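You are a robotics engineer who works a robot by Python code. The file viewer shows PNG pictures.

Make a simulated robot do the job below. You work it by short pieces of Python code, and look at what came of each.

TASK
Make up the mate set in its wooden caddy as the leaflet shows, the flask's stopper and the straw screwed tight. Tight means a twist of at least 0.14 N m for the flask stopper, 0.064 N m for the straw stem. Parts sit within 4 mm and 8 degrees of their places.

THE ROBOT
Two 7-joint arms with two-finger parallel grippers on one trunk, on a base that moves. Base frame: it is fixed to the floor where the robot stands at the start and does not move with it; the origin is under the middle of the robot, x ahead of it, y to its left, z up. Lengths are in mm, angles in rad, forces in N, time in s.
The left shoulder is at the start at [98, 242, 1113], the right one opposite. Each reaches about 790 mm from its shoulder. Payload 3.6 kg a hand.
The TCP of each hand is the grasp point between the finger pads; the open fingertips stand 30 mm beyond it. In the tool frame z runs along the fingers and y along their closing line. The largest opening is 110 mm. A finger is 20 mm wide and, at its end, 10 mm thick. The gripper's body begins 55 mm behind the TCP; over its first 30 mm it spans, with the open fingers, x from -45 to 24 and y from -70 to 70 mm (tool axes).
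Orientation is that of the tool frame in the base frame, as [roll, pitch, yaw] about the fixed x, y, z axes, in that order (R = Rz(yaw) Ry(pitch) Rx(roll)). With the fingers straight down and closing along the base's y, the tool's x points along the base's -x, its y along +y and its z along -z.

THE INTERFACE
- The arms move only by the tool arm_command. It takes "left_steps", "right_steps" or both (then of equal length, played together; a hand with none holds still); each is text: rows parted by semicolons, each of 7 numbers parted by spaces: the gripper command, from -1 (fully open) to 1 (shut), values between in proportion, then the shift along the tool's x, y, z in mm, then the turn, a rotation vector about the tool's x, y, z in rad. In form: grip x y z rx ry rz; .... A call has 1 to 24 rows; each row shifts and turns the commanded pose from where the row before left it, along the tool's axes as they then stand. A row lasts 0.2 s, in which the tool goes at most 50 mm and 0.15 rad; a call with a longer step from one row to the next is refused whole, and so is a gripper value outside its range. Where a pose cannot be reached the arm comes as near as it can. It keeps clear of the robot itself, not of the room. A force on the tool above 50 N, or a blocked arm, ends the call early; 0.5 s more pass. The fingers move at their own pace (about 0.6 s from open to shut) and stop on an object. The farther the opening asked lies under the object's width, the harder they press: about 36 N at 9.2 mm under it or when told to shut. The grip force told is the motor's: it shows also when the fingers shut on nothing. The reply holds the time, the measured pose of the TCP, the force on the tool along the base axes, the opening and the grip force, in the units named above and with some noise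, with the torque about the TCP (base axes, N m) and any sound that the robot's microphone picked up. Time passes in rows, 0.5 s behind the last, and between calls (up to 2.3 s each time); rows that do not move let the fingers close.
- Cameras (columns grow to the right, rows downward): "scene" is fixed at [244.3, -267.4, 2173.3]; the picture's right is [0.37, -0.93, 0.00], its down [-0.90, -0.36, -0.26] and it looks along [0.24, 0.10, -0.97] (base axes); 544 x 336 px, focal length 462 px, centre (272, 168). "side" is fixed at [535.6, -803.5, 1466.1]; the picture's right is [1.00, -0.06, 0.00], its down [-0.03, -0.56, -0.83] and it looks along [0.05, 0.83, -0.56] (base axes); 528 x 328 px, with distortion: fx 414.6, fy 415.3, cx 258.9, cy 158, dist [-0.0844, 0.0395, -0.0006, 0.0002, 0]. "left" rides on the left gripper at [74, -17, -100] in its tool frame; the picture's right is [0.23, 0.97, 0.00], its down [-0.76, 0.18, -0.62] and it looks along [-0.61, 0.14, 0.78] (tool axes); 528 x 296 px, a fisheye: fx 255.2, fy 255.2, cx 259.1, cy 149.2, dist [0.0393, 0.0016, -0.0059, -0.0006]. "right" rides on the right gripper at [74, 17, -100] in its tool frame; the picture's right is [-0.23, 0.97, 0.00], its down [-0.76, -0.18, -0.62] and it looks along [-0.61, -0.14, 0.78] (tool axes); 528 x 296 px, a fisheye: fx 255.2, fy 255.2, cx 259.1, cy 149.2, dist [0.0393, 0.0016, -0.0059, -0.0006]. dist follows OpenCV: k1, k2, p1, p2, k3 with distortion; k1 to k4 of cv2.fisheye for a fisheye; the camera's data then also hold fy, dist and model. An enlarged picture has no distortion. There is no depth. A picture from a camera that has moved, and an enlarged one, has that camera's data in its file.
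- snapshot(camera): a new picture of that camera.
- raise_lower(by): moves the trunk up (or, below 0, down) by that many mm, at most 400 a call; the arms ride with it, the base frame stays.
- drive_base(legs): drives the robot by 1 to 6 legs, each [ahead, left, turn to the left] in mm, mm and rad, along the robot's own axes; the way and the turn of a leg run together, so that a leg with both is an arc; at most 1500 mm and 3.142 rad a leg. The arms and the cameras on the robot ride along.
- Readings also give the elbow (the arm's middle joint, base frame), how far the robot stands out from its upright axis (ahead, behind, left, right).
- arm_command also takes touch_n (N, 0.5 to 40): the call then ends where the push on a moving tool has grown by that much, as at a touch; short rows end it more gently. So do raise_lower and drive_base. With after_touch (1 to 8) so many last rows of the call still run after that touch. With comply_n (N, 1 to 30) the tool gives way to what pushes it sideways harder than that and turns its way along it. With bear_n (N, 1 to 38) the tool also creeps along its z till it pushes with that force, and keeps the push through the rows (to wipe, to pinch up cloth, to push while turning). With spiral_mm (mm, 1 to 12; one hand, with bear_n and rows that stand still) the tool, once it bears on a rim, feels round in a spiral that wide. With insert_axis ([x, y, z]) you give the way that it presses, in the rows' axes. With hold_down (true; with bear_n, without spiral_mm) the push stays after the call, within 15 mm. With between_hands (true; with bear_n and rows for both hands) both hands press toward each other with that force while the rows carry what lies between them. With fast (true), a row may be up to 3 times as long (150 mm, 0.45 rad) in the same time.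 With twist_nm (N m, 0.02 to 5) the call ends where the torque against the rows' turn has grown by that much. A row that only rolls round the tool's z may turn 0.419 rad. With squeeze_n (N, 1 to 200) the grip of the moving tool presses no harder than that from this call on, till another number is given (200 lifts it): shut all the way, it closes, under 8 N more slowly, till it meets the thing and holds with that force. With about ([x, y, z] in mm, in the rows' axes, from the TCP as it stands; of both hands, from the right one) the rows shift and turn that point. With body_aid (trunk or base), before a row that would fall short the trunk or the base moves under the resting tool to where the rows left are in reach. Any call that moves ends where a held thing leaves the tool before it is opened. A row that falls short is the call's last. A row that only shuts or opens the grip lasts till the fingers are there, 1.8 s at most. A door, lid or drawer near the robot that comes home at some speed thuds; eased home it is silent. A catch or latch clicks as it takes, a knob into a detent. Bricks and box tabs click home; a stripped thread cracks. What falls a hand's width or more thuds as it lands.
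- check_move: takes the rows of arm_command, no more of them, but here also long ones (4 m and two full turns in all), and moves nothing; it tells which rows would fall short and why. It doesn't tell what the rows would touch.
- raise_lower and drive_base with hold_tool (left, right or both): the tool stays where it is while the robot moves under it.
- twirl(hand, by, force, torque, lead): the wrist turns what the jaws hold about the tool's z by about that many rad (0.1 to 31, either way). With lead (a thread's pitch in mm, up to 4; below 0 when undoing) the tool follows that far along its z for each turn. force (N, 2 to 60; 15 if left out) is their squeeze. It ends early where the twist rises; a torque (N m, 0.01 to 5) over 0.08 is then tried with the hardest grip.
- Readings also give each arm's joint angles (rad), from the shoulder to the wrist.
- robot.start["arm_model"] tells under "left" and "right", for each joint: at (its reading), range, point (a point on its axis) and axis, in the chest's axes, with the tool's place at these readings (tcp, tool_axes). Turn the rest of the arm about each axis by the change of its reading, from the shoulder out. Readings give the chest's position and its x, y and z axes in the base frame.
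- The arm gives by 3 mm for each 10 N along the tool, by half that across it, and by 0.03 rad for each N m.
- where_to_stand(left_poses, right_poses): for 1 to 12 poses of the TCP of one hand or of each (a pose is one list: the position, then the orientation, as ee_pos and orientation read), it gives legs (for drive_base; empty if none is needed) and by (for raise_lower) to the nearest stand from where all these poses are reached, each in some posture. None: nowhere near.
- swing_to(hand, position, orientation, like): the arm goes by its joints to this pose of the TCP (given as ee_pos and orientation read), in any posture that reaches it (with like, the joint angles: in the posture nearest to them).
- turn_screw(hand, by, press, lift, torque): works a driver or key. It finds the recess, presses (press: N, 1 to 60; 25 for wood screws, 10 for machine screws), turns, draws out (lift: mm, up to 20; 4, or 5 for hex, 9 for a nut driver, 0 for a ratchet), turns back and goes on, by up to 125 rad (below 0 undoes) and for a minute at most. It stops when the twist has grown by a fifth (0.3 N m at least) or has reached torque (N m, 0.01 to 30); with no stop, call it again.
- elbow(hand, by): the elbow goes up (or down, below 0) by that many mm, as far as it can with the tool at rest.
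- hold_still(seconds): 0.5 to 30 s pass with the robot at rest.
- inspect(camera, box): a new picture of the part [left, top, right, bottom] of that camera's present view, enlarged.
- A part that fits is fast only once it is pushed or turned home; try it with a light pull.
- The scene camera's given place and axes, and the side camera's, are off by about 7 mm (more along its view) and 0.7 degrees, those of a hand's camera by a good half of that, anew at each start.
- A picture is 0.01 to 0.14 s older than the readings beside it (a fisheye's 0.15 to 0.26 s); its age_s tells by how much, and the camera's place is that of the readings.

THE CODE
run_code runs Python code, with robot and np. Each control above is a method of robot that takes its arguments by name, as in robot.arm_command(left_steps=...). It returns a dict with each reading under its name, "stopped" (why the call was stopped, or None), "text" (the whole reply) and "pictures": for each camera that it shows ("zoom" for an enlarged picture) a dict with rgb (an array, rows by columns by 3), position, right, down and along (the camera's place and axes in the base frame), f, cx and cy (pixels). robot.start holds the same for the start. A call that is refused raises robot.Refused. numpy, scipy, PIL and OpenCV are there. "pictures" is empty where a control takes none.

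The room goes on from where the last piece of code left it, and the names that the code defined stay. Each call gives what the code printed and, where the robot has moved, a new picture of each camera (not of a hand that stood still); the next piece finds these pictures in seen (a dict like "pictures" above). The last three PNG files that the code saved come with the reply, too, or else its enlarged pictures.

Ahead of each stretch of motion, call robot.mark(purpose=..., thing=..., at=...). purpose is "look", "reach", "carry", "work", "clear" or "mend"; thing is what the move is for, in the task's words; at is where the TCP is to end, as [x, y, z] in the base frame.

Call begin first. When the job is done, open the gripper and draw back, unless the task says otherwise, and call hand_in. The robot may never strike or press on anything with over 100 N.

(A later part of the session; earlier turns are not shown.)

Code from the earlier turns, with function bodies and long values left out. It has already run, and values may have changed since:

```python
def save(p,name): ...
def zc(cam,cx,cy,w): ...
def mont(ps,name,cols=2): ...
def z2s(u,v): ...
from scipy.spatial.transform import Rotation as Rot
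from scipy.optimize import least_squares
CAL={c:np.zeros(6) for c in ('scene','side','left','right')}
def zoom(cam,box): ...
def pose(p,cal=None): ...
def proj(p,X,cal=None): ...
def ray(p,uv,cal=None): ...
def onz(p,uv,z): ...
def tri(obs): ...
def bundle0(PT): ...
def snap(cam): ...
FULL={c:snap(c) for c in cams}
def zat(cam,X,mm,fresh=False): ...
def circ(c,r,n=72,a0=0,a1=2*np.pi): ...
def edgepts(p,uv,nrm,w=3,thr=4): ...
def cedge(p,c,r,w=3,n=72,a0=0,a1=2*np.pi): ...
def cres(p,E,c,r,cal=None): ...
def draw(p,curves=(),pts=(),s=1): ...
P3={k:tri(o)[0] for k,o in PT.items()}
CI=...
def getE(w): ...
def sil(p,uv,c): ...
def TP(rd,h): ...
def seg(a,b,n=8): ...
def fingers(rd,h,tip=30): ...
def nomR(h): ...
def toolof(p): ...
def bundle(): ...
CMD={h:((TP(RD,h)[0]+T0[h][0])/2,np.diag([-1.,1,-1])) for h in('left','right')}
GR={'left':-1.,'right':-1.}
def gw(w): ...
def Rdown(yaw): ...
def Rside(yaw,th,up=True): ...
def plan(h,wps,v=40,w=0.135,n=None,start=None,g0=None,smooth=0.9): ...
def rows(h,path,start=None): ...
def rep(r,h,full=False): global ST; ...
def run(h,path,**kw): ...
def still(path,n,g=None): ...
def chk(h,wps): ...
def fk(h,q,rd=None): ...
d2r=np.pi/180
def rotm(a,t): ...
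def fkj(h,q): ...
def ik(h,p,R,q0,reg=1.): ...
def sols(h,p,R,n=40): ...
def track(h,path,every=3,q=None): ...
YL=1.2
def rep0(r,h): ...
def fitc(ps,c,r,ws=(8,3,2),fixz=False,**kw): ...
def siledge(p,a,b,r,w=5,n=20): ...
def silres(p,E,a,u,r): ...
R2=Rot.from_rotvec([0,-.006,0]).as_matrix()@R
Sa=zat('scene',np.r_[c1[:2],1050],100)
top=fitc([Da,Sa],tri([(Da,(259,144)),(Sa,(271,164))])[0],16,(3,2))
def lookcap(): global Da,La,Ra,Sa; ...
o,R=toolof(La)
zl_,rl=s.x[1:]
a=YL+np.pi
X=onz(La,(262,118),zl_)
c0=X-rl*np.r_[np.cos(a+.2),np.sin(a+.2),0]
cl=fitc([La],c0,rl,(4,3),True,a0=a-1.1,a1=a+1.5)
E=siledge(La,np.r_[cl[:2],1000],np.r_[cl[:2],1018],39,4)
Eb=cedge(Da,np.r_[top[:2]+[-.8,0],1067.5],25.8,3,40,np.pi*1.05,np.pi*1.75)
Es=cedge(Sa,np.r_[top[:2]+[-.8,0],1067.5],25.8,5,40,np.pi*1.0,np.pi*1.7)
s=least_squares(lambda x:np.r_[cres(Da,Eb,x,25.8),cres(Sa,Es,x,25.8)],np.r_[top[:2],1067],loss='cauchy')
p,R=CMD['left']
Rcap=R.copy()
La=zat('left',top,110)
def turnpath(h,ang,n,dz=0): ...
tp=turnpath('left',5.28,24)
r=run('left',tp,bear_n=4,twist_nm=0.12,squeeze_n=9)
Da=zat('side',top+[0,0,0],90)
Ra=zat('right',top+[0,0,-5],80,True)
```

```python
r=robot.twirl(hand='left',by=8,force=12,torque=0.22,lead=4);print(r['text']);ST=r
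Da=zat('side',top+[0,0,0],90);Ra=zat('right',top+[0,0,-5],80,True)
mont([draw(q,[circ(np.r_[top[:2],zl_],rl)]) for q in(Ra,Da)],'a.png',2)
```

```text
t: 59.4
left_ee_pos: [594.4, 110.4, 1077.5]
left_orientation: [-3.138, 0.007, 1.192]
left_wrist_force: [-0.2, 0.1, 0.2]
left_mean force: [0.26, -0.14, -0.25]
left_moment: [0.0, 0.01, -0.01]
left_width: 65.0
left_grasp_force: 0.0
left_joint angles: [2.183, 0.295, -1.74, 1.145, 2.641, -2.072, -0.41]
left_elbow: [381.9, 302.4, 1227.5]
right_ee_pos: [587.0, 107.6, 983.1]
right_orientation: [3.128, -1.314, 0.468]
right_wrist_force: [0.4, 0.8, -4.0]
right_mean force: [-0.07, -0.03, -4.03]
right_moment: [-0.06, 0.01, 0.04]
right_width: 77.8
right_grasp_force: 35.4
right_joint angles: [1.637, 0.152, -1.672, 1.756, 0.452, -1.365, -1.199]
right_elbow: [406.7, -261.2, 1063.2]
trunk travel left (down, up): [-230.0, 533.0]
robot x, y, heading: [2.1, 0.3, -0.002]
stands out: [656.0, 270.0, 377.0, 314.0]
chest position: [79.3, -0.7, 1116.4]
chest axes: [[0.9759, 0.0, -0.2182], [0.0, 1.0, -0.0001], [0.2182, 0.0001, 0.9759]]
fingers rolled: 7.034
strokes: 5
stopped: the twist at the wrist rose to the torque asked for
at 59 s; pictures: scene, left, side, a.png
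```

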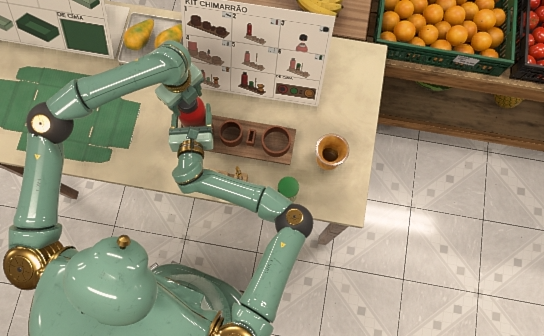

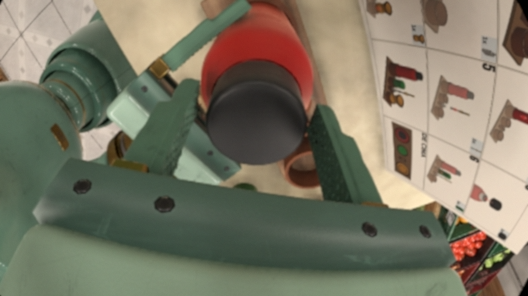

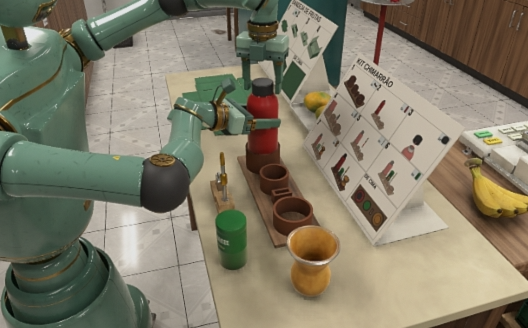

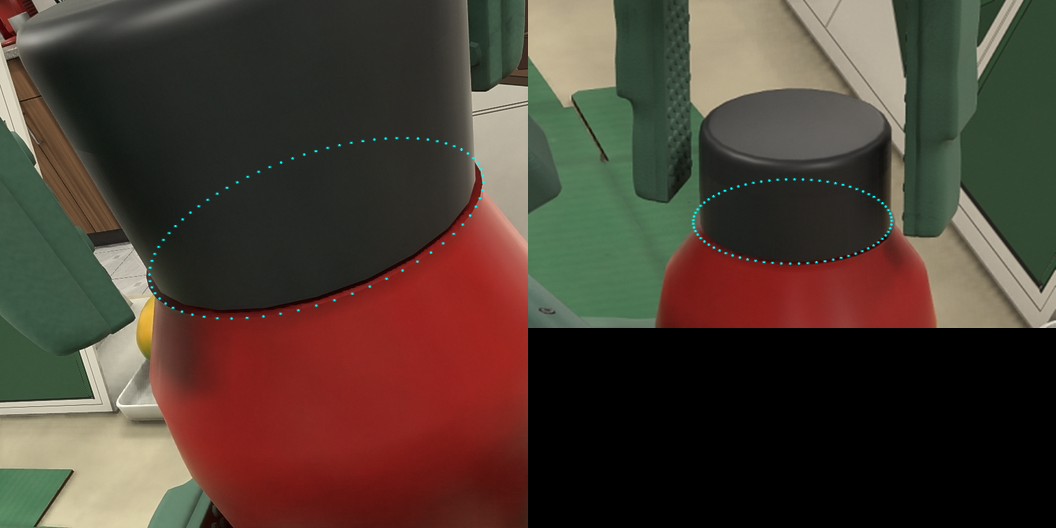

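```python
fil=(P3['fNR']+P3['fNL']+P3['fFL']+P3['fFR'])/4;print(fil)
v=(P3['fNL']-P3['fNR']+P3['fFL']-P3['fFR']);print('filter long dir',np.arctan2(v[1],v[0])/d2r)
v=CI['r1']['c']-CI['r3']['c'];print('caddy dir',np.arctan2(v[1],v[0])/d2r)
slot=(P3['sNR']+P3['sNL']+P3['sFL']+P3['sFR'])/4;print(slot)
FULL['right']=snap('right');CMD['right']=((TP(ST,'right')[0]+toolof(FULL['right'])[0])/2,R2)
p,R=CMD['right'];Rf=Rdown(-78*d2r)
W=[(p-60*R[:,2]+[0,0,10],R,-1),((485,25,1040),Rf,gw(30)),(np.r_[fil[:2],888],Rf,gw(30))]
chk('right',W);q=track('right',plan('right',W),3)
for y in(-168,12):
    W2=[(np.r_[fil[:2],950],Rf,1),(np.r_[slot[:2],950],Rdown(y*d2r),1),(np.r_[slot[:2],895],Rdown(y*d2r),1)]
    chk('right',W+W2);track('right',plan('right',W2,start=W[-1][:2]),4,q)
print('sols');sols('right',np.r_[fil[:2],888],Rf)
```

```text
[480.81   8.64 868.9 ]
filter long dir 101.90906479382305
caddy dir 101.95028420857957
[629.65 -45.49 861.55]
every row is in reach
0 [570.7  100.22 989.64] [ 1.64  0.18 -1.66  1.84  0.49 -1.44 -1.18] err 0.0 [ 406.35 -268.75 1062.33]
3 [ 527.59   74.57 1011.71] [ 1.78  0.3  -1.64  2.05  0.79 -1.41 -1.4 ] err 0.0 [ 404.65 -307.26 1105.93]
6 [ 516.58   61.75 1019.03] [ 1.96  0.36 -1.65  2.    1.25 -1.19 -1.94] err 0.0 [ 396.79 -324.45 1160.1 ]
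9 [ 505.56   48.93 1026.35] [ 2.04  0.33 -1.61  1.85  1.79 -1.28 -2.48] err 0.0 [ 393.4  -316.54 1186.7 ]
12 [ 494.54   36.11 1033.66] [ 2.1   0.23 -1.61  1.65  2.24 -1.59 -2.81] err 0.0 [ 394.15 -286.47 1205.32]
15 [ 484.76   23.32 1021.31] [ 2.12  0.13 -1.67  1.5   2.49 -1.86 -2.97] err 0.0 [ 395.38 -253.48 1211.01]
18 [481.35  10.73 907.48] [ 1.89  0.17 -1.73  1.6   2.18 -1.71 -2.98] err 0.0 [ 409.54 -266.77 1137.61]
19 [480.81   8.64 888.  ] [ 1.84  0.18 -1.73  1.61  2.13 -1.7  -2.98] err 0.0 [ 410.26 -268.63 1121.85]
every row is in reach
0 [480.87   8.61 907.27] [ 1.88  0.18 -1.72  1.61  2.18 -1.72 -2.97] err 0.0 [ 409.54 -269.39 1134.71]
4 [516.97  -4.51 950.  ] [ 1.99  0.18 -1.76  1.48  2.32 -1.74 -2.74] err 0.0 [ 404.87 -269.61 1170.52]
8 [566.71 -22.6  950.  ] [ 2.02  0.14 -1.85  1.27  2.38 -1.7  -2.43] err 0.0 [ 404.39 -259.42 1176.61]
12 [616.38 -40.66 949.77] [ 2.02  0.07 -1.94  0.98  2.48 -1.7  -2.13] err 0.0 [ 405.55 -236.17 1172.93]
15 [629.65 -45.49 895.  ] [ 1.92  0.03 -1.98  0.88  2.41 -1.6  -2.09] err 0.0 [ 409.85 -225.64 1139.87]
right hand would fall short: row 5, 6 (row 5: joint 6, 7 at its end (1 is at the shoulder); short by 107.0 mm and 1.047 rad; another posture of the arm reaches the last pose; with body_aid the robot looks for a place from which the rows are in reach)
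0 [480.87   8.61 907.27] [ 1.88  0.18 -1.72  1.61  2.18 -1.72 -2.97] err 0.0 [ 409.55 -269.4  1134.66]
4 [516.97  -4.51 950.  ] [ 1.49  0.1  -1.07  1.48  2.29 -2.64 -2.98] err 0.0 [ 401.19 -247.18 1032.83]
8 [566.71 -22.6  950.  ] [ 1.52  0.14 -1.1   1.64  2.53 -2.84 -2.98] err 105.0 [ 402.99 -260.88 1042.27]
12 [616.38 -40.66 949.77] [ 1.61  0.18 -1.22  1.88  2.63 -2.84 -2.98] err 240.3 [ 406.66 -272.25 1066.34]
15 [629.65 -45.49 895.  ] [ 1.57  0.18 -1.33  1.96  2.53 -2.84 -2.98] err 283.0 [ 403.88 -269.89 1049.43]
sols
   [ 2.21  0.02 -2.2   1.61  2.37 -1.16  2.98] [ 390.21 -224.04 1224.46] margin 0.02
   [ 1.36  0.12 -1.16  1.61  2.09 -2.47 -2.64] [ 387.65 -251.82  992.86] margin 0.36
   [ 2.38 -0.14 -2.43  1.61 -0.99  0.93 -0.91] [ 365.25 -180.49 1264.13] margin 0.13
   [ 1.89  0.16 -1.81  1.61 -1.95  1.61 -0.84] [ 409.6  -265.28 1138.31] margin 0.57
   [ 1.41  0.13 -1.22  1.61 -2.84  2.37 -1.32] [ 392.41 -257.26 1005.73] margin 0.02
   [ 1.23  0.04 -0.99  1.61  2.81  2.84 -1.83] [ 371.06 -231.15  958.84] margin 0.02
at 59 s; pictures: scene, side
```

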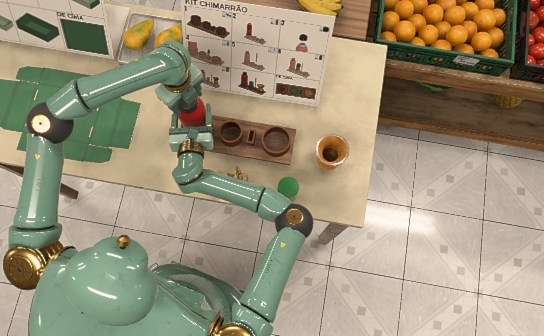

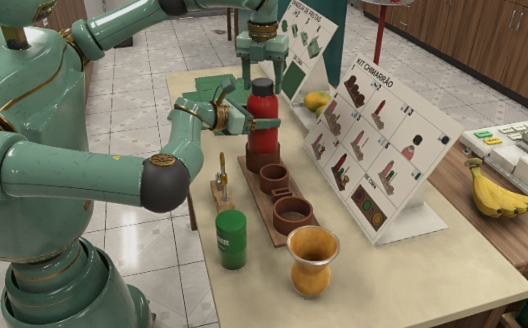

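```python
CMD['left']=TP(ST,'left');GR['left']=gw(65);pl,Rl=CMD['left']
robot.mark(purpose='clear',thing='flask stopper',at=[490.,300.,1135.])
r=run('left',plan('left',[(pl+[0,0,55],None,gw(76)),((490,300,1135),None,-1)]))
p,R=CMD['right'];pb=p-66*R[:,2]+[0,0,10]
robot.mark(purpose='clear',thing='flask',at=[float(x) for x in pb])
r=run('right',[(p,R,-1)]+plan('right',[(pb,R,-1)],g0=-1,v=30))
robot.mark(purpose='reach',thing='straw filter',at=[float(fil[0]),float(fil[1]),888.])
r=run('right',plan('right',[((481,20,1040),Rf,gw(40)),(np.r_[fil[:2]+[0,3],975],Rf,gw(30)),(np.r_[fil[:2],925],Rf,gw(30))]));rep0(r,'right')
Ra=zat('right',fil,80);Da=zat('side',fil+[0,0,70],230);Sa=zat('scene',fil+[0,0,70],230)
fc=[seg(P3[a],P3[b]) for a,b in(('fNR','fNL'),('fNL','fFL'),('fFL','fFR'),('fFR','fNR'))]
mont([draw(q,fc) for q in(Ra,Da,Sa)],'a.png',3)
```

```text
t 61.4 stop: None | pos [ 487.7  300.7 1132.7] err [-2.3  0.7 -2.3] rot mrad [-2.28 -5.75  2.04] F [0.3, 1.3, 1.1] M [0.0, 0.04, 0.02] w 109.7 0.1 q [2.449, 0.918, -1.792, 1.672, 2.85, -2.311, -0.333] elb [268.9, 473.9, 1238.9]
    ["left joints allow a turn about the tool's z of: [2.618, -3.665]"]
t 63.0 stop: None | pos [ 530.3   80.1 1009.8] err [1.03 0.04 1.15] rot mrad [1.44 3.37 5.79] F [0.6, 0.2, 0.4] M [-0.01, 0.0, 0.01] w 109.6 0.1 q [1.627, 0.243, -1.606, 2.047, 0.576, -1.625, -1.15] elb [401.9, -290.7, 1062.0]
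    ["right joints allow a turn about the tool's z of: [3.142, -3.142]"]
t 67.0 stop: None | pos [479.6   8.6 923.2] err [-1.21 -0.04 -1.8 ] rot mrad [ 6.41 -1.28  2.76] F [-0.5, -0.2, -0.2] M [-0.01, -0.01, 0.0] w 31.3 0.0 q [1.758, 0.197, -1.52, 1.63, 2.182, -1.965, -2.848] elb [411.7, -273.7, 1102.0]
    ["right joints allow a turn about the tool's z of: [6.283, -0.698]"]
   cam-derived [478.18   9.16 924.76] err [-2.63  0.53 -0.24] [ 5.76 -2.8  -2.06]
at 67 s; pictures: scene, right, left, side, a.png
```

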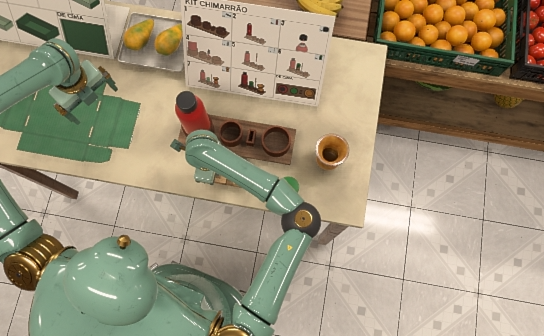

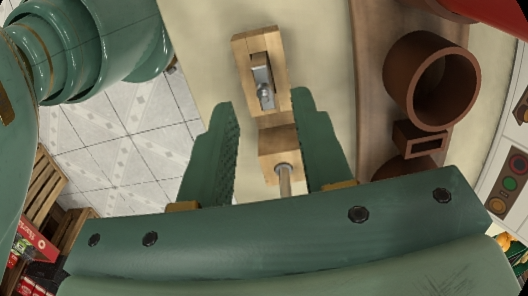

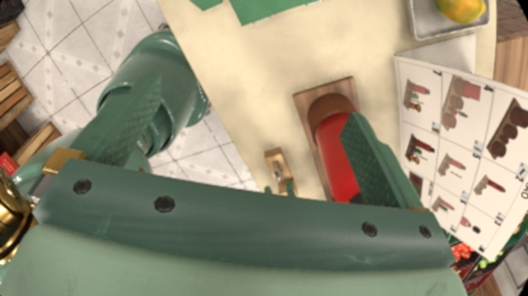

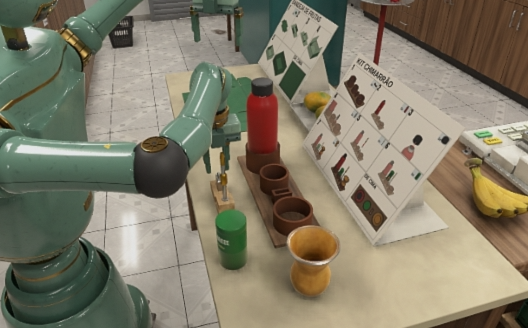

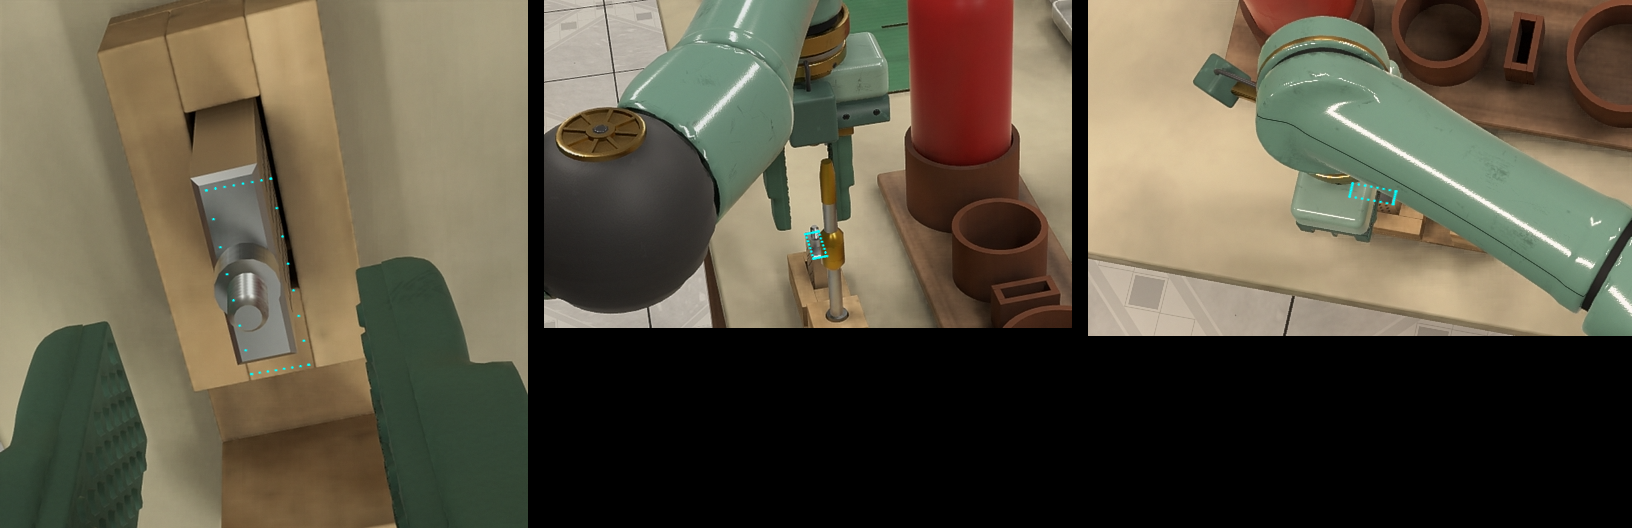

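```python
o,R=toolof(Ra)
obs=[('fNL',(191,179)),('fFL',(258,165)),('fFR',(296,353)),('fNR',(238,363)),('nip',(247,317)),('bNL',(98,52)),('bNR',(194,390))]
def shiftfit(p,obs,sz=1.5):
    s=least_squares(lambda d:np.r_[np.concatenate([proj(p,P3[k]+d)[0]-u for k,u in obs])/2,d[2]/sz],np.zeros(3));print(s.x,s.fun);return s.x
d=shiftfit(Ra,obs);print((fil+d-o)@R,fil+d-o)
Db=zat('side',fil+[0,0,25],80);mont([draw(Db,fingers(ST,'right')+fc)],'a.png',1)
Rb=zat('right',slot,130);Rc=zat('right',CI['r2']['c'],130)
sc=[seg(P3[a],P3[b]) for a,b in(('sNR','sNL'),('sNL','sFL'),('sFL','sFR'),('sFR','sNR'))]
Sb=zat('scene',slot,110)
mont([draw(q,sc+[circ(CI['r2']['c'],35.4)]) for q in(Rb,Sb)],'b.png',2)
```

```text
[-2.06  1.56 -0.74] [ 0.37 -0.62 -0.93  0.52 -0.15  0.45  0.3   0.1   0.47  0.6  -0.37 -0.44  0.39 -0.75 -0.49]
[ 0.61  0.54 56.6 ] [  0.56   1.03 -56.6 ]
at 67 s; pictures: a.png, b.png
```

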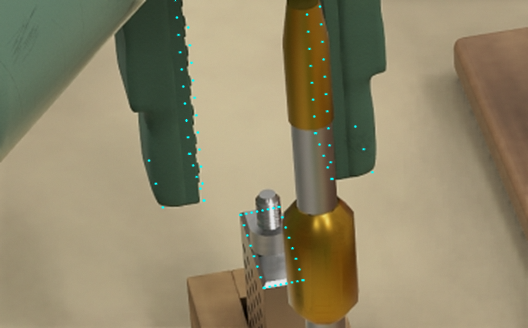

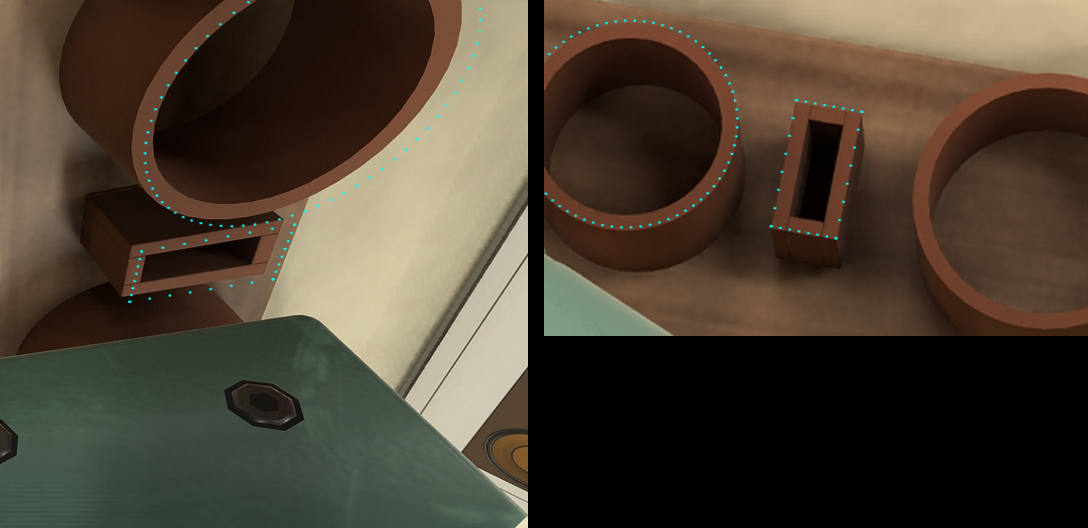

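```python
p,R=CMD['right'];Rf2=Rot.from_rotvec([-.005,.002,0]).as_matrix()@R;pf=p+[.5,1.0,-37.6]
r=run('right',still(plan('right',[(pf,Rf2,gw(22))],v=20),1,1.),squeeze_n=15);rep0(r,'right')
Ra=zat('right',fil,70);Db=zat('side',fil+[0,0,0],80);mont([draw(q,fc) for q in(Ra,Db)],'a.png')
Rs=Rdown(-168.05*d2r)
W=[(pf+[0,0,55],Rf2,1),((510,-3,968),Rdown(-128*d2r),1),(np.r_[slot[:2],968],Rs,1),(np.r_[slot[:2],935],Rs,1)]
pa=plan('right',W,v=32);print([round(np.linalg.norm((p+R@[83,19,-112])[:2]-top[:2])) for p,R,g in pa]);print(np.array([p for p,R,g in pa]));chk('right',W)
```

```text
t 69.3 stop: None | pos [479.6   9.6 887.9] err [-1.71 -0.04  0.5 ] rot mrad [ 0.76 -1.27  1.76] F [-0.3, -0.7, 0.7] M [0.02, -0.05, 0.01] w 9.3 21.2 q [1.676, 0.185, -1.539, 1.609, 2.082, -1.934, -2.875] elb [409.7, -268.1, 1078.3]
    ["right joints allow a turn about the tool's z of: [6.283, -0.175]"]
   cam-derived [480.13   8.86 886.77] err [-1.18 -0.77 -0.63] [ 2.77 -2.26 -2.06]
[112, 111, 102, 88, 76, 66, 60, 59, 63, 78, 102, 130, 158, 185, 198, 199]
[[481.32   9.63 902.54]
 [481.74   9.45 930.29]
 [484.38   8.28 944.25]
 [488.52   6.46 948.83]
 [492.79   4.58 952.64]
 [497.05   2.7  956.45]
 [501.32   0.82 960.25]
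 [505.71  -1.1  964.04]
 [513.56  -4.18 967.08]
 [531.65 -10.68 967.96]
 [553.72 -18.52 968.  ]
 [575.96 -26.42 968.  ]
 [598.18 -34.31 967.97]
 [618.8  -41.63 965.74]
 [628.72 -45.16 948.92]
 [629.65 -45.49 935.  ]]
every row is in reach
at 69 s; pictures: scene, right, side, a.png
```

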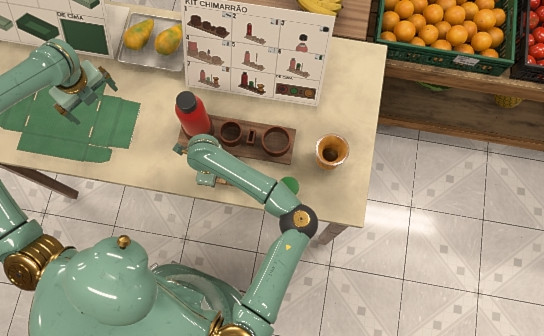

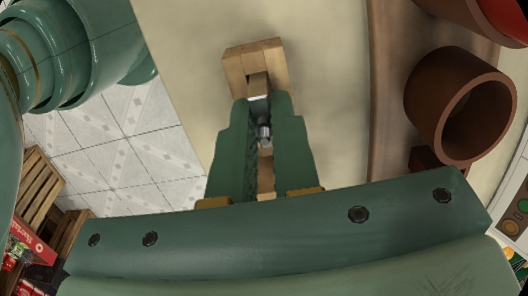

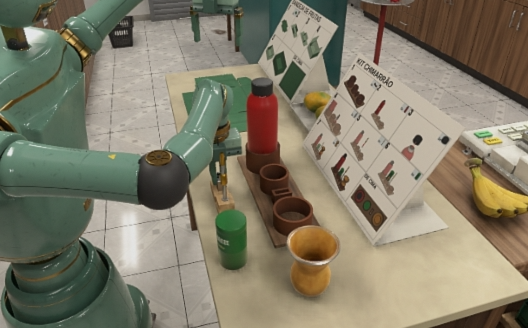

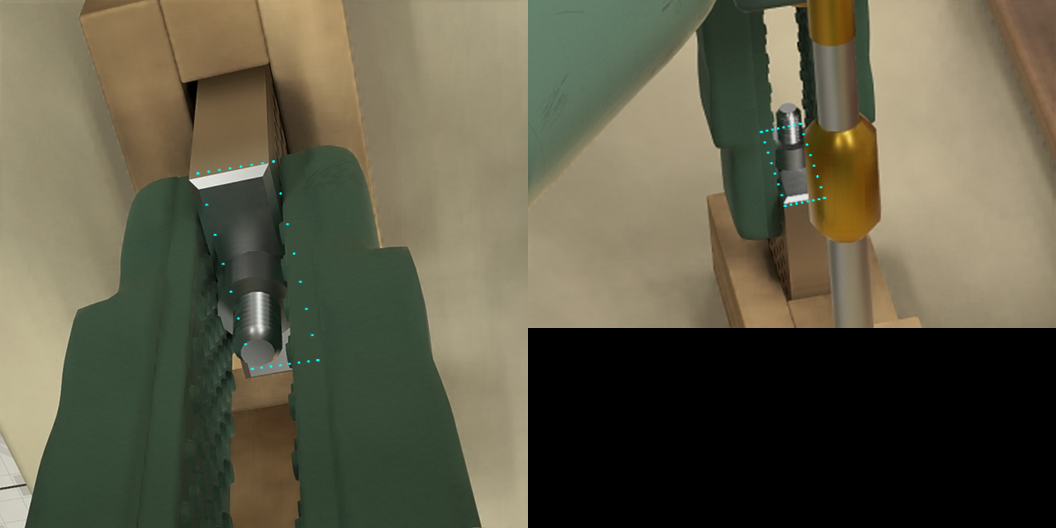

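```python
W=[(pf+[0,0,60],Rf2,1),((490,0,995),Rdown(-98*d2r),1),((565,-27,1000),Rdown(-145*d2r),1),(np.r_[slot[:2],975],Rs,1),(np.r_[slot[:2],936],Rs,1)]
robot.mark(purpose='carry',thing='straw filter',at=[float(slot[0]),float(slot[1]),895.])
r=run('right',plan('right',W,v=30));rep0(r,'right')
Ra=zat('right',slot+[0,0,30],90);Da=zat('side',slot+[0,0,25],90);Sa=zat('scene',slot+[0,0,25],100);La=zat('left',slot+[0,0,25],100,True)
mont([draw(q,sc) for q in(Ra,La,Da,Sa)],'a.png')
```

```text
t 72.9 stop: None | pos [630.4 -47.2 936.7] err [ 0.75 -1.71  0.7 ] rot mrad [3.09 2.71 8.43] F [-0.3, -0.3, 0.4] M [0.0, -0.01, 0.02] w 9.3 20.8 q [1.915, 0.066, -1.796, 0.892, 2.363, -1.787, -1.998] elb [410.3, -232.7, 1145.2]
    ["right joints allow a turn about the tool's z of: [5.236, -1.047]"]
   cam-derived [629.78 -47.34 936.06] err [ 0.13 -1.86  0.06] [3.22 1.99 2.28]
at 73 s; pictures: scene, right, side, a.png
```

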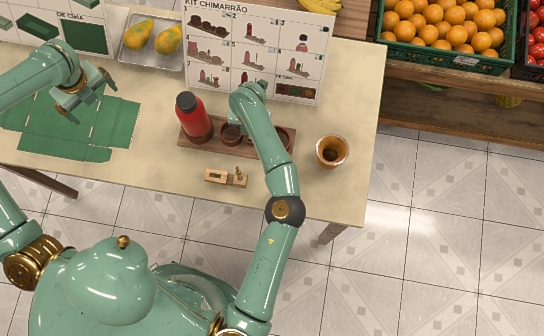

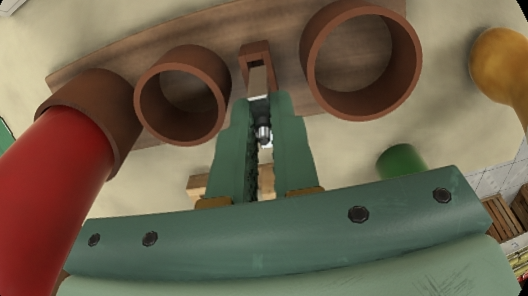

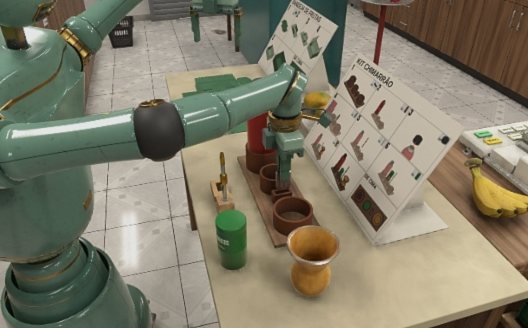

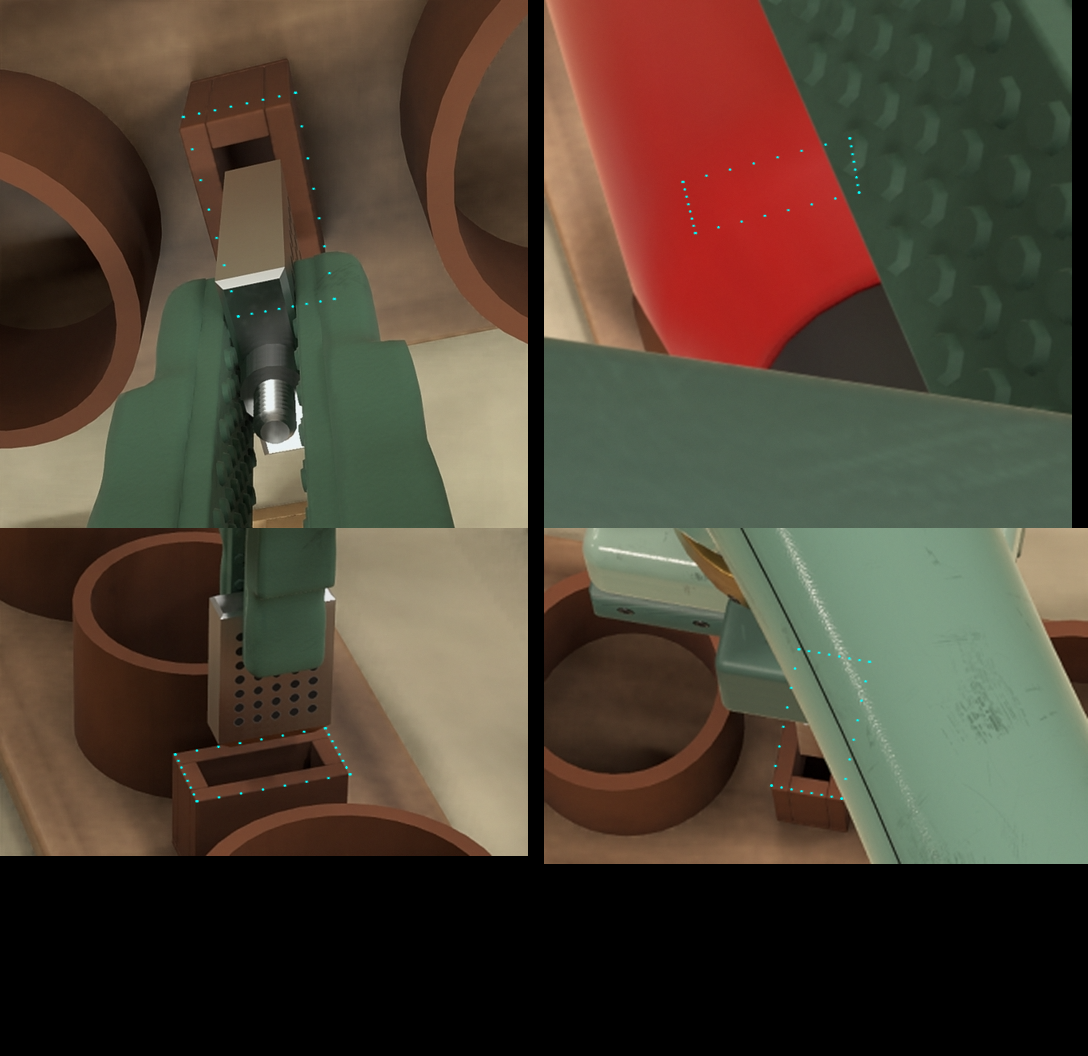

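```python
def pose(p,cal=None):
    d=(cal or CAL)[p['cam']]
    if 'R0' not in p:
        R=np.array([p['right'],p['down'],p['along']]).T
        U,_,Vt=np.linalg.svd(R);p['R0']=U@Vt
    R=p['R0'];o,R=np.array(p['position'])+R@d[:3], R@Rot.from_rotvec(d[3:]).as_matrix()
    if 'lock' in p: o,R=o+p['lock'][:3],Rot.from_rotvec(p['lock'][3:]/1000).as_matrix()@R
    return o,R
def relock(ps,circs,pts,x0=np.zeros(6),ws=(5,3,2)):
    x=np.array(x0,float)
    def setx(x):
        for p in ps: p['lock']=x
    for w in ws:
        setx(x);Es=[cedge(p,c,r,w) for p,c,r in circs]
        def f(x):
            setx(x);return np.concatenate([cres(p,E,c,r) for (p,c,r),E in zip(circs,Es) if len(E)]+[proj(p,X)[0]-u for p,X,u in pts]*3+[x/[4,4,4,5,5,5]])
        s=least_squares(f,x,loss='cauchy');x=s.x
    setx(x);print('lock',x,np.median(abs(s.fun)));return x
Rb=zat('right',CI['r2']['c'],110);Rc=zat('right',CI['r3']['c'],120)
d=shiftfit(Ra,[('sFL',(181,129)),('sFR',(293,103))])
x=relock([Ra,Rb,Rc],[(p,CI[k]['c'],r) for p,k in((Rb,'r2'),(Rc,'r3')) for r in CI[k]['r']],[(Ra,P3['sFL'],(181,129)),(Ra,P3['sFR'],(293,103))],np.r_[-d,0,0,0])
ul=np.array([np.cos(11.95*d2r),np.sin(11.95*d2r),0]);ut=np.array([-ul[1],ul[0],0]);B=np.array([ul,ut,[0,0,1]]).T
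ob=[(Ra,(1,1,0),(225,172)),(Ra,(1,-1,0),(280,160)),(Ra,(1,1,1),(216,281)),(Ra,(1,-1,1),(284,266)),(Da,(-1,1,0),(208,193)),(Da,(-1,-1,0),(219,215)),(Da,(1,-1,0),(331,196)),(Da,(-1,1,1),(209,70)),(Da,(-1,-1,1),(220,92)),(Da,(1,-1,1),(336,73)),(Sa,(-1,1,0),(254,225))]
def f(x):
    Q=B@Rot.from_rotvec(x[3:6]/1000).as_matrix()
    return np.concatenate([proj(p,x[:3]+Q@(x[6:9]*s))[0]-u for p,s,u in ob]+[x[3:6]/8,(x[6:8]-[16,4.9])/.15,proj(Ra,x[:3]+Q@[0,0,x[8]+15.7])[0]-(277,431)])
s=least_squares(f,np.r_[slot+[0,0,12],0,0,0,16,5,44]);print(s.x,s.fun);dfil=s.x[:3]-slot;print('offset',dfil,dfil@B)
print([(onz(Ra,u,slot[2])-slot)@B for u in[(212,149),(272,136)]],[(onz(Da,u,slot[2])-slot)@B for u in[(197,235),(209,260),(326,240),(313,215)]])
```

```text
[-2.08  0.42  0.2 ] [ 0.16 -0.58 -0.15  0.54  0.13]
lock [ 1.78 -0.76  0.64 -1.49 -0.31 -4.6 ] 0.19591138627175606
[631.11 -47.65 877.58   6.3   -5.84  -3.04  16.2    5.04  41.98] [-0.06  0.36 -0.52  0.04  0.27  0.31  1.14  0.99 -0.66  0.63 -0.8   0.66  0.1  -0.73 -0.11  0.15  0.04 -0.34 -0.21 -1.35  1.3  -1.01  0.79 -0.73 -0.38  1.33
  0.95 -0.95 -2.06]
offset [ 1.46 -2.17 16.02] [ 0.98 -2.42 16.02]
[array([16.56,  5.98,  0.  ]), array([16.4 , -6.05,  0.  ])] [array([-17.19,   5.22,   0.  ]), array([-17.26,  -6.24,   0.  ]), array([16.51, -6.72,  0.  ]), array([16.64,  4.89,  0.  ])]
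at 73 s; pictures: 161_zoom.png, 162_zoom.png
```

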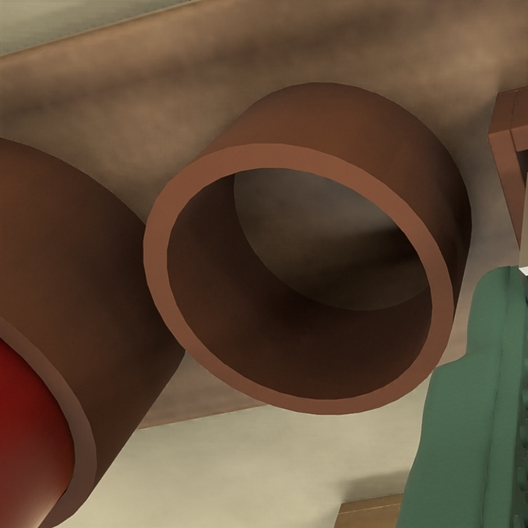

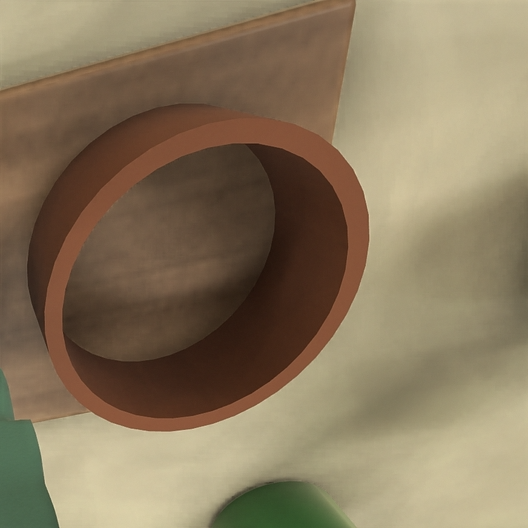

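```python
XF=s.x.copy();RaOld=Ra
p,R=CMD['right'];mv=-1.35*ul+2.2*ut+[0,0,-13]
r=run('right',plan('right',[(p+mv,None,1)],v=7));rep0(r,'right')
Ra=zat('right',slot+[0,0,20],80);Da=zat('side',slot+[0,0,15],90);Sa=zat('scene',slot+[0,0,5],100)
Rb=zat('right',CI['r2']['c'],110);Rc=zat('right',CI['r3']['c'],120)
x=relock([Ra,Rb,Rc],[(p,CI[k]['c'],r) for p,k in((Rb,'r2'),(Rc,'r3')) for r in CI[k]['r']],[],x,ws=(8,5,3,2))
def carry(X,pa,pb):
    oa,A=pose(pa);ob_,Bm=pose(pb);return ob_+Bm@A.T@(X-oa)
fb=carry(XF[:3],RaOld,Ra);print((fb-slot)@B)
def rect(c,a,b): 
    K=[c+B@[a*i,b*j,0] for i,j in((1,1),(1,-1),(-1,-1),(-1,1))];return [seg(K[i],K[(i+1)%4]) for i in range(4)]
mont([draw(q,sc+rect(fb,16.2,5)) for q in(Ra,Da,Sa)],'a.png',3)
```

```text
t 74.0 stop: None | pos [629.2 -44.9 922. ] err [ 1.32 -1.29 -1.  ] rot mrad [2.11 2.5  8.43] F [-0.2, 0.2, 0.0] M [-0.01, 0.02, 0.02] w 9.3 21.1 q [1.888, 0.065, -1.796, 0.897, 2.332, -1.759, -2.002] elb [409.9, -234.9, 1138.4]
    ["right joints allow a turn about the tool's z of: [5.236, -1.047]"]
   cam-derived [629.05 -44.84 922.8 ] err [ 1.17 -1.23 -0.2 ] [1.79 1.32 3.01]
lock [ 0.88 -0.77 -1.85 -0.44 -1.66 -3.03] 0.17143820091170942
[0.13 0.27 0.18]
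at 74 s; pictures: scene, right, side, a.png
```

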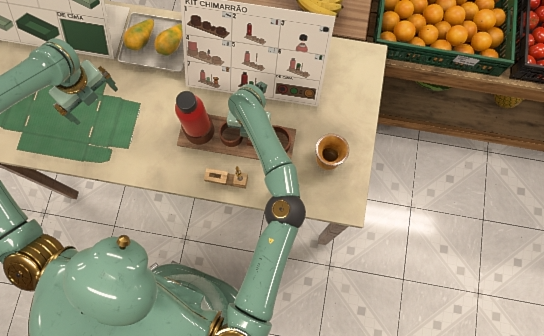

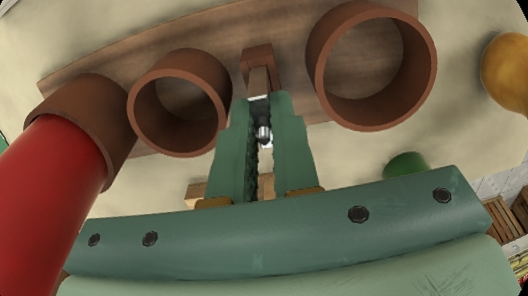

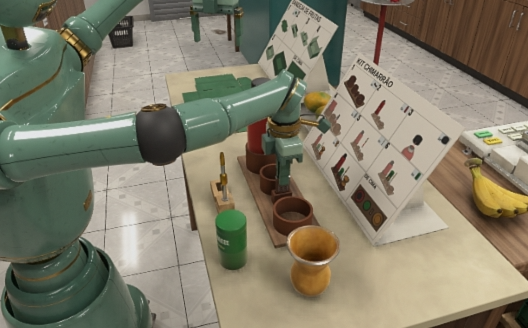

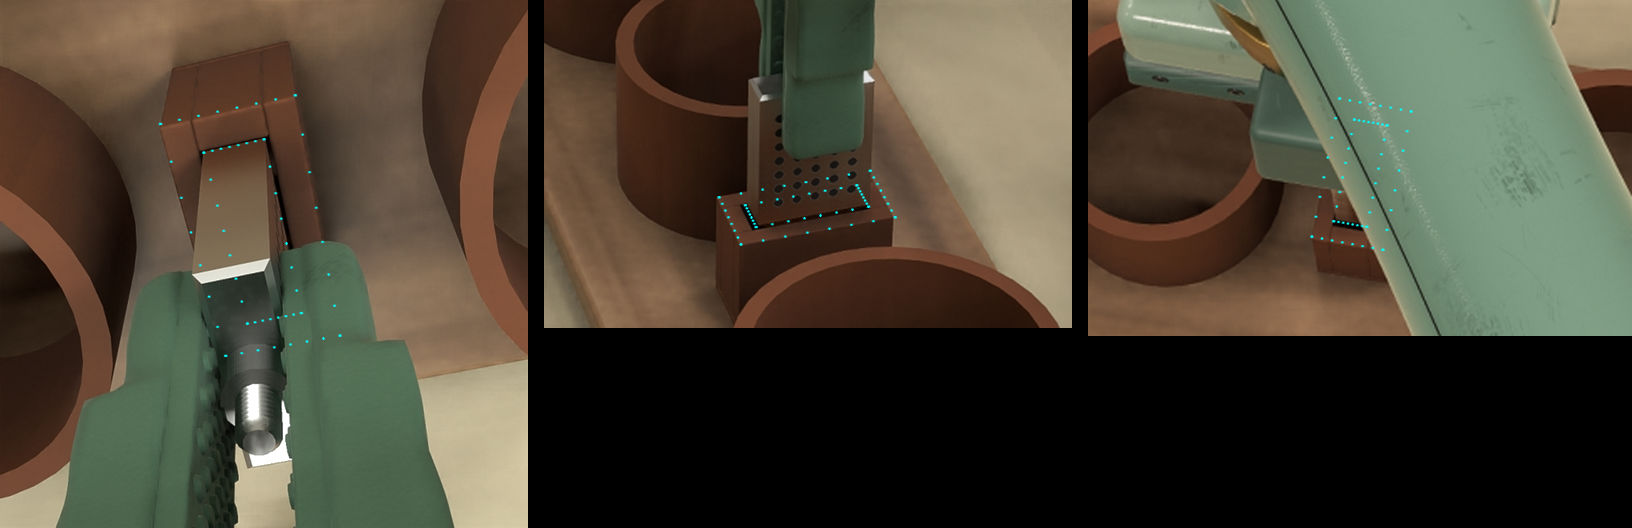

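```python
p,R=CMD['right'];mv=-.4*ul-.2*ut
r=run('right',plan('right',[(p+mv+[0,0,-3],None,1),(p+mv+[0,0,-33],None,1)],v=3.5),touch_n=3);rep0(r,'right')
Ra=zat('right',slot+[0,0,5],80);Da=zat('side',slot+[0,0,10],90)
Rb=zat('right',CI['r2']['c'],110);Rc=zat('right',CI['r3']['c'],120)
x=relock([Ra,Rb,Rc],[(p,CI[k]['c'],r) for p,k in((Rb,'r2'),(Rc,'r3')) for r in CI[k]['r']],[],x,ws=(8,5,3,2))
fb=carry(XF[:3],RaOld,Ra);print((fb-slot)@B,fb)
mont([draw(q,sc) for q in(Ra,Da)],'a.png',2)
```

```text
t 76.4 stop: stopped in row 10 (right hand): the force on the tool changed by as much as was asked; the commanded pose now lies on the row's line, as far along as the tool got | pos [629.  -43.4 899.1] err [1.47 0.49 9.1 ] rot mrad [-0.58 -0.12 -0.57] F [-0.4, -3.0, 0.3] M [-0.16, -0.01, 0.06] w 9.3 21.5 q [1.845, 0.056, -1.796, 0.885, 2.283, -1.726, -2.011] elb [410.5, -231.1, 1122.4]
    ["right joints allow a turn about the tool's z of: [5.236, -1.047]", "stopped in row 10 (right hand): the force on the tool changed by as much as was asked; the commanded pose now lies on the row's line, as far along as the tool got"]
   cam-derived [626.61 -44.22 899.41] err [-2.39 -0.82  0.31] [-0.04  2.95 -3.86]
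lock [ 2.94 -0.58 -1.85 -0.82 -2.24 -4.09] 0.16301239871697093
[ -0.09   1.03 -23.24] [629.35 -44.5  838.31]
at 76 s; pictures: scene, right, side, a.png
```

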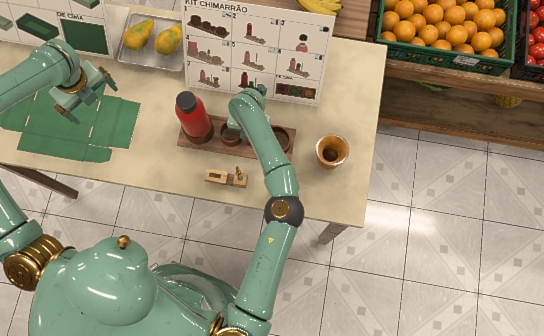

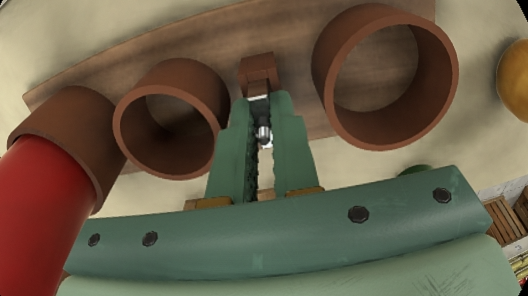

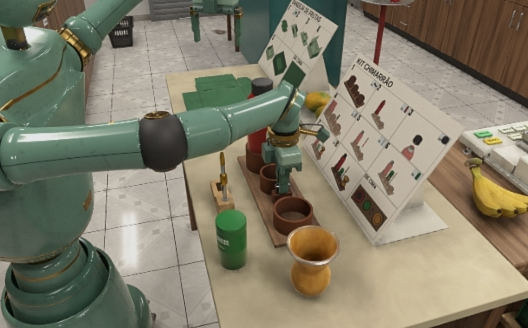

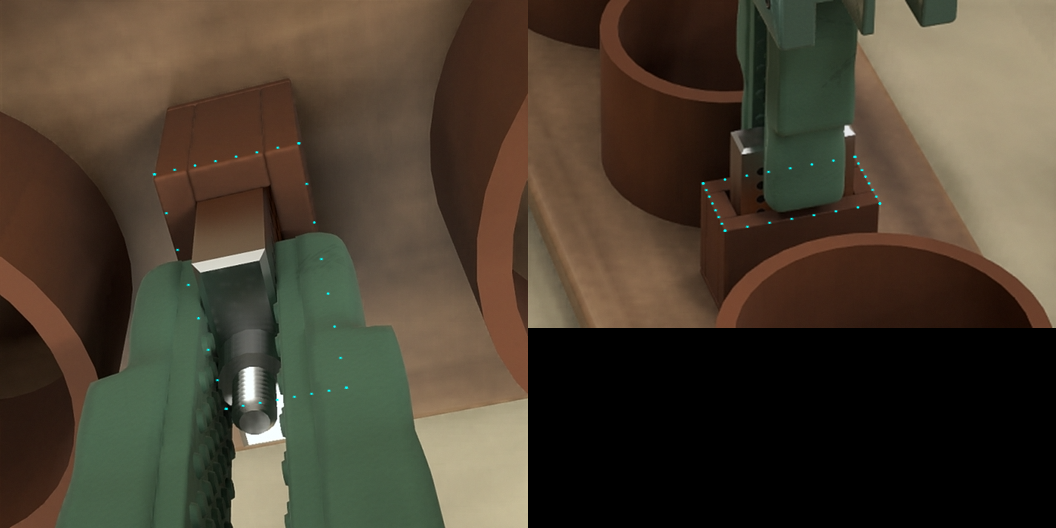

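```python
CMD['right']=(CMD['right'][0],Rs);p,R=CMD['right'];mv=-1.4*ut
r=run('right',plan('right',[(p+mv+[0,0,-2],None,1),(p+mv+[0,0,-10.5],None,1)],v=2.5),touch_n=4.5);rep0(r,'right')
Ra=zat('right',slot+[0,0,5],80);Da=zat('side',slot+[0,0,10],90)
Rb=zat('right',CI['r2']['c'],110);Rc=zat('right',CI['r3']['c'],120)
x=relock([Ra,Rb,Rc],[(p,CI[k]['c'],r) for p,k in((Rb,'r2'),(Rc,'r3')) for r in CI[k]['r']],[],x,ws=(8,5,3,2))
fb=carry(XF[:3],RaOld,Ra);print((fb-slot)@B,fb)
mont([draw(q,sc) for q in(Ra,Da)],'a.png',2)
```

```text
t 78.0 stop: stopped in row 6 (right hand): the force on the tool changed by as much as was asked; the commanded pose now lies on the row's line, as far along as the tool got | pos [629.5 -44.5 893.5] err [0.21 0.27 4.9 ] rot mrad [ 0.58  0.12 -0.57] F [-1.3, -1.0, 1.5] M [-0.05, 0.06, 0.05] w 9.3 20.8 q [1.833, 0.058, -1.791, 0.881, 2.272, -1.719, -2.016] elb [410.4, -233.3, 1118.0]
    ["right joints allow a turn about the tool's z of: [5.236, -1.047]", "stopped in row 6 (right hand): the force on the tool changed by as much as was asked; the commanded pose now lies on the row's line, as far along as the tool got"]
   cam-derived [627.06 -43.43 895.86] err [-2.44  1.07  2.36] [ 0.72  3.26 -5.14]
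lock [ 2.67 -1.58 -2.89  0.25 -1.43 -2.86] 0.17438154382766824
[ -0.07   1.01 -27.78] [629.37 -44.52 833.77]
at 78 s; pictures: scene, right, side, a.png
```

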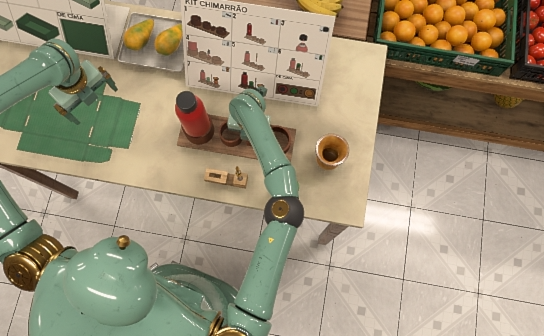

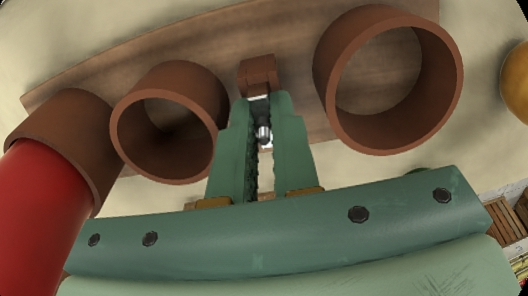

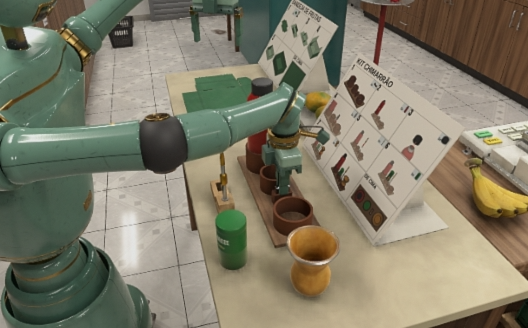

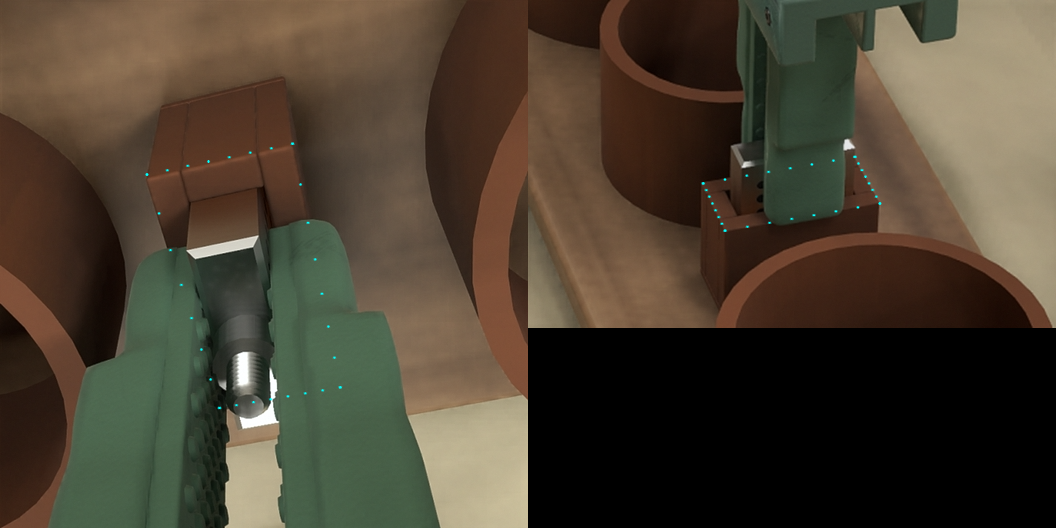

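```python
CMD['right']=(CMD['right'][0],Rs);p,R=CMD['right'];st=np.array([496.55,-67.2])
robot.mark(purpose='clear',thing='straw filter',at=[float(p[0]),float(p[1]),945.])
r=run('right',[(p,R,gw(19))]+plan('right',[(p+[0,0,22],R,gw(20)),(p+[-3,0,52],R,gw(36))],g0=gw(19),v=25))
robot.mark(purpose='reach',thing='straw stem',at=[496.5,-67.2,944.])
r=run('right',plan('right',[((590,-52,968),Rs,gw(48)),(np.r_[st+[20,3],965],Rs,gw(44)),(np.r_[st,953],Rs,gw(36))],v=32));rep0(r,'right')
Ra=zat('right',np.r_[st,900],110);Da=zat('side',np.r_[st,940],150);Db=zat('side',slot+[0,0,15],80);Sb=zat('scene',slot+[0,0,15],90)
cv=[seg(np.r_[st,865],np.r_[st,990],26),circ(np.r_[st,865.5],6.5,24),circ(np.r_[st,931],8,24),circ(np.r_[st,911],8,24)]
mont([draw(q,sc+cv) for q in(Ra,Da,Db,Sb)],'a.png',2)
```

```text
t 79.8 stop: None | pos [626.9 -46.6 947.7] err [ 0.4 -2.1  2.2] rot mrad [ 5.53 -3.95 -1.56] F [-0.1, -0.2, -0.5] M [0.03, 0.01, -0.02] w 36.2 0.1 q [1.92, 0.084, -1.751, 0.93, 2.347, -1.822, -1.948] elb [408.7, -239.0, 1150.4]
    ["right joints allow a turn about the tool's z of: [5.236, -1.222]"]
t 81.5 stop: None | pos [493.3 -68.4 955.7] err [-3.25 -1.2   2.7 ] rot mrad [ 0.45 -5.01 -0.57] F [0.5, 0.1, -0.7] M [-0.01, -0.03, 0.02] w 37.3 0.0 q [2.061, 0.393, -1.81, 1.737, 2.302, -1.679, -1.545] elb [387.7, -335.8, 1187.3]
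    ["right joints allow a turn about the tool's z of: [5.236, -2.094]"]
   cam-derived [492.36 -68.29 954.1 ] err [-4.19 -1.09  1.1 ] [ 0.75 -2.66 -4.28]
at 81 s; pictures: scene, right, side, a.png
```

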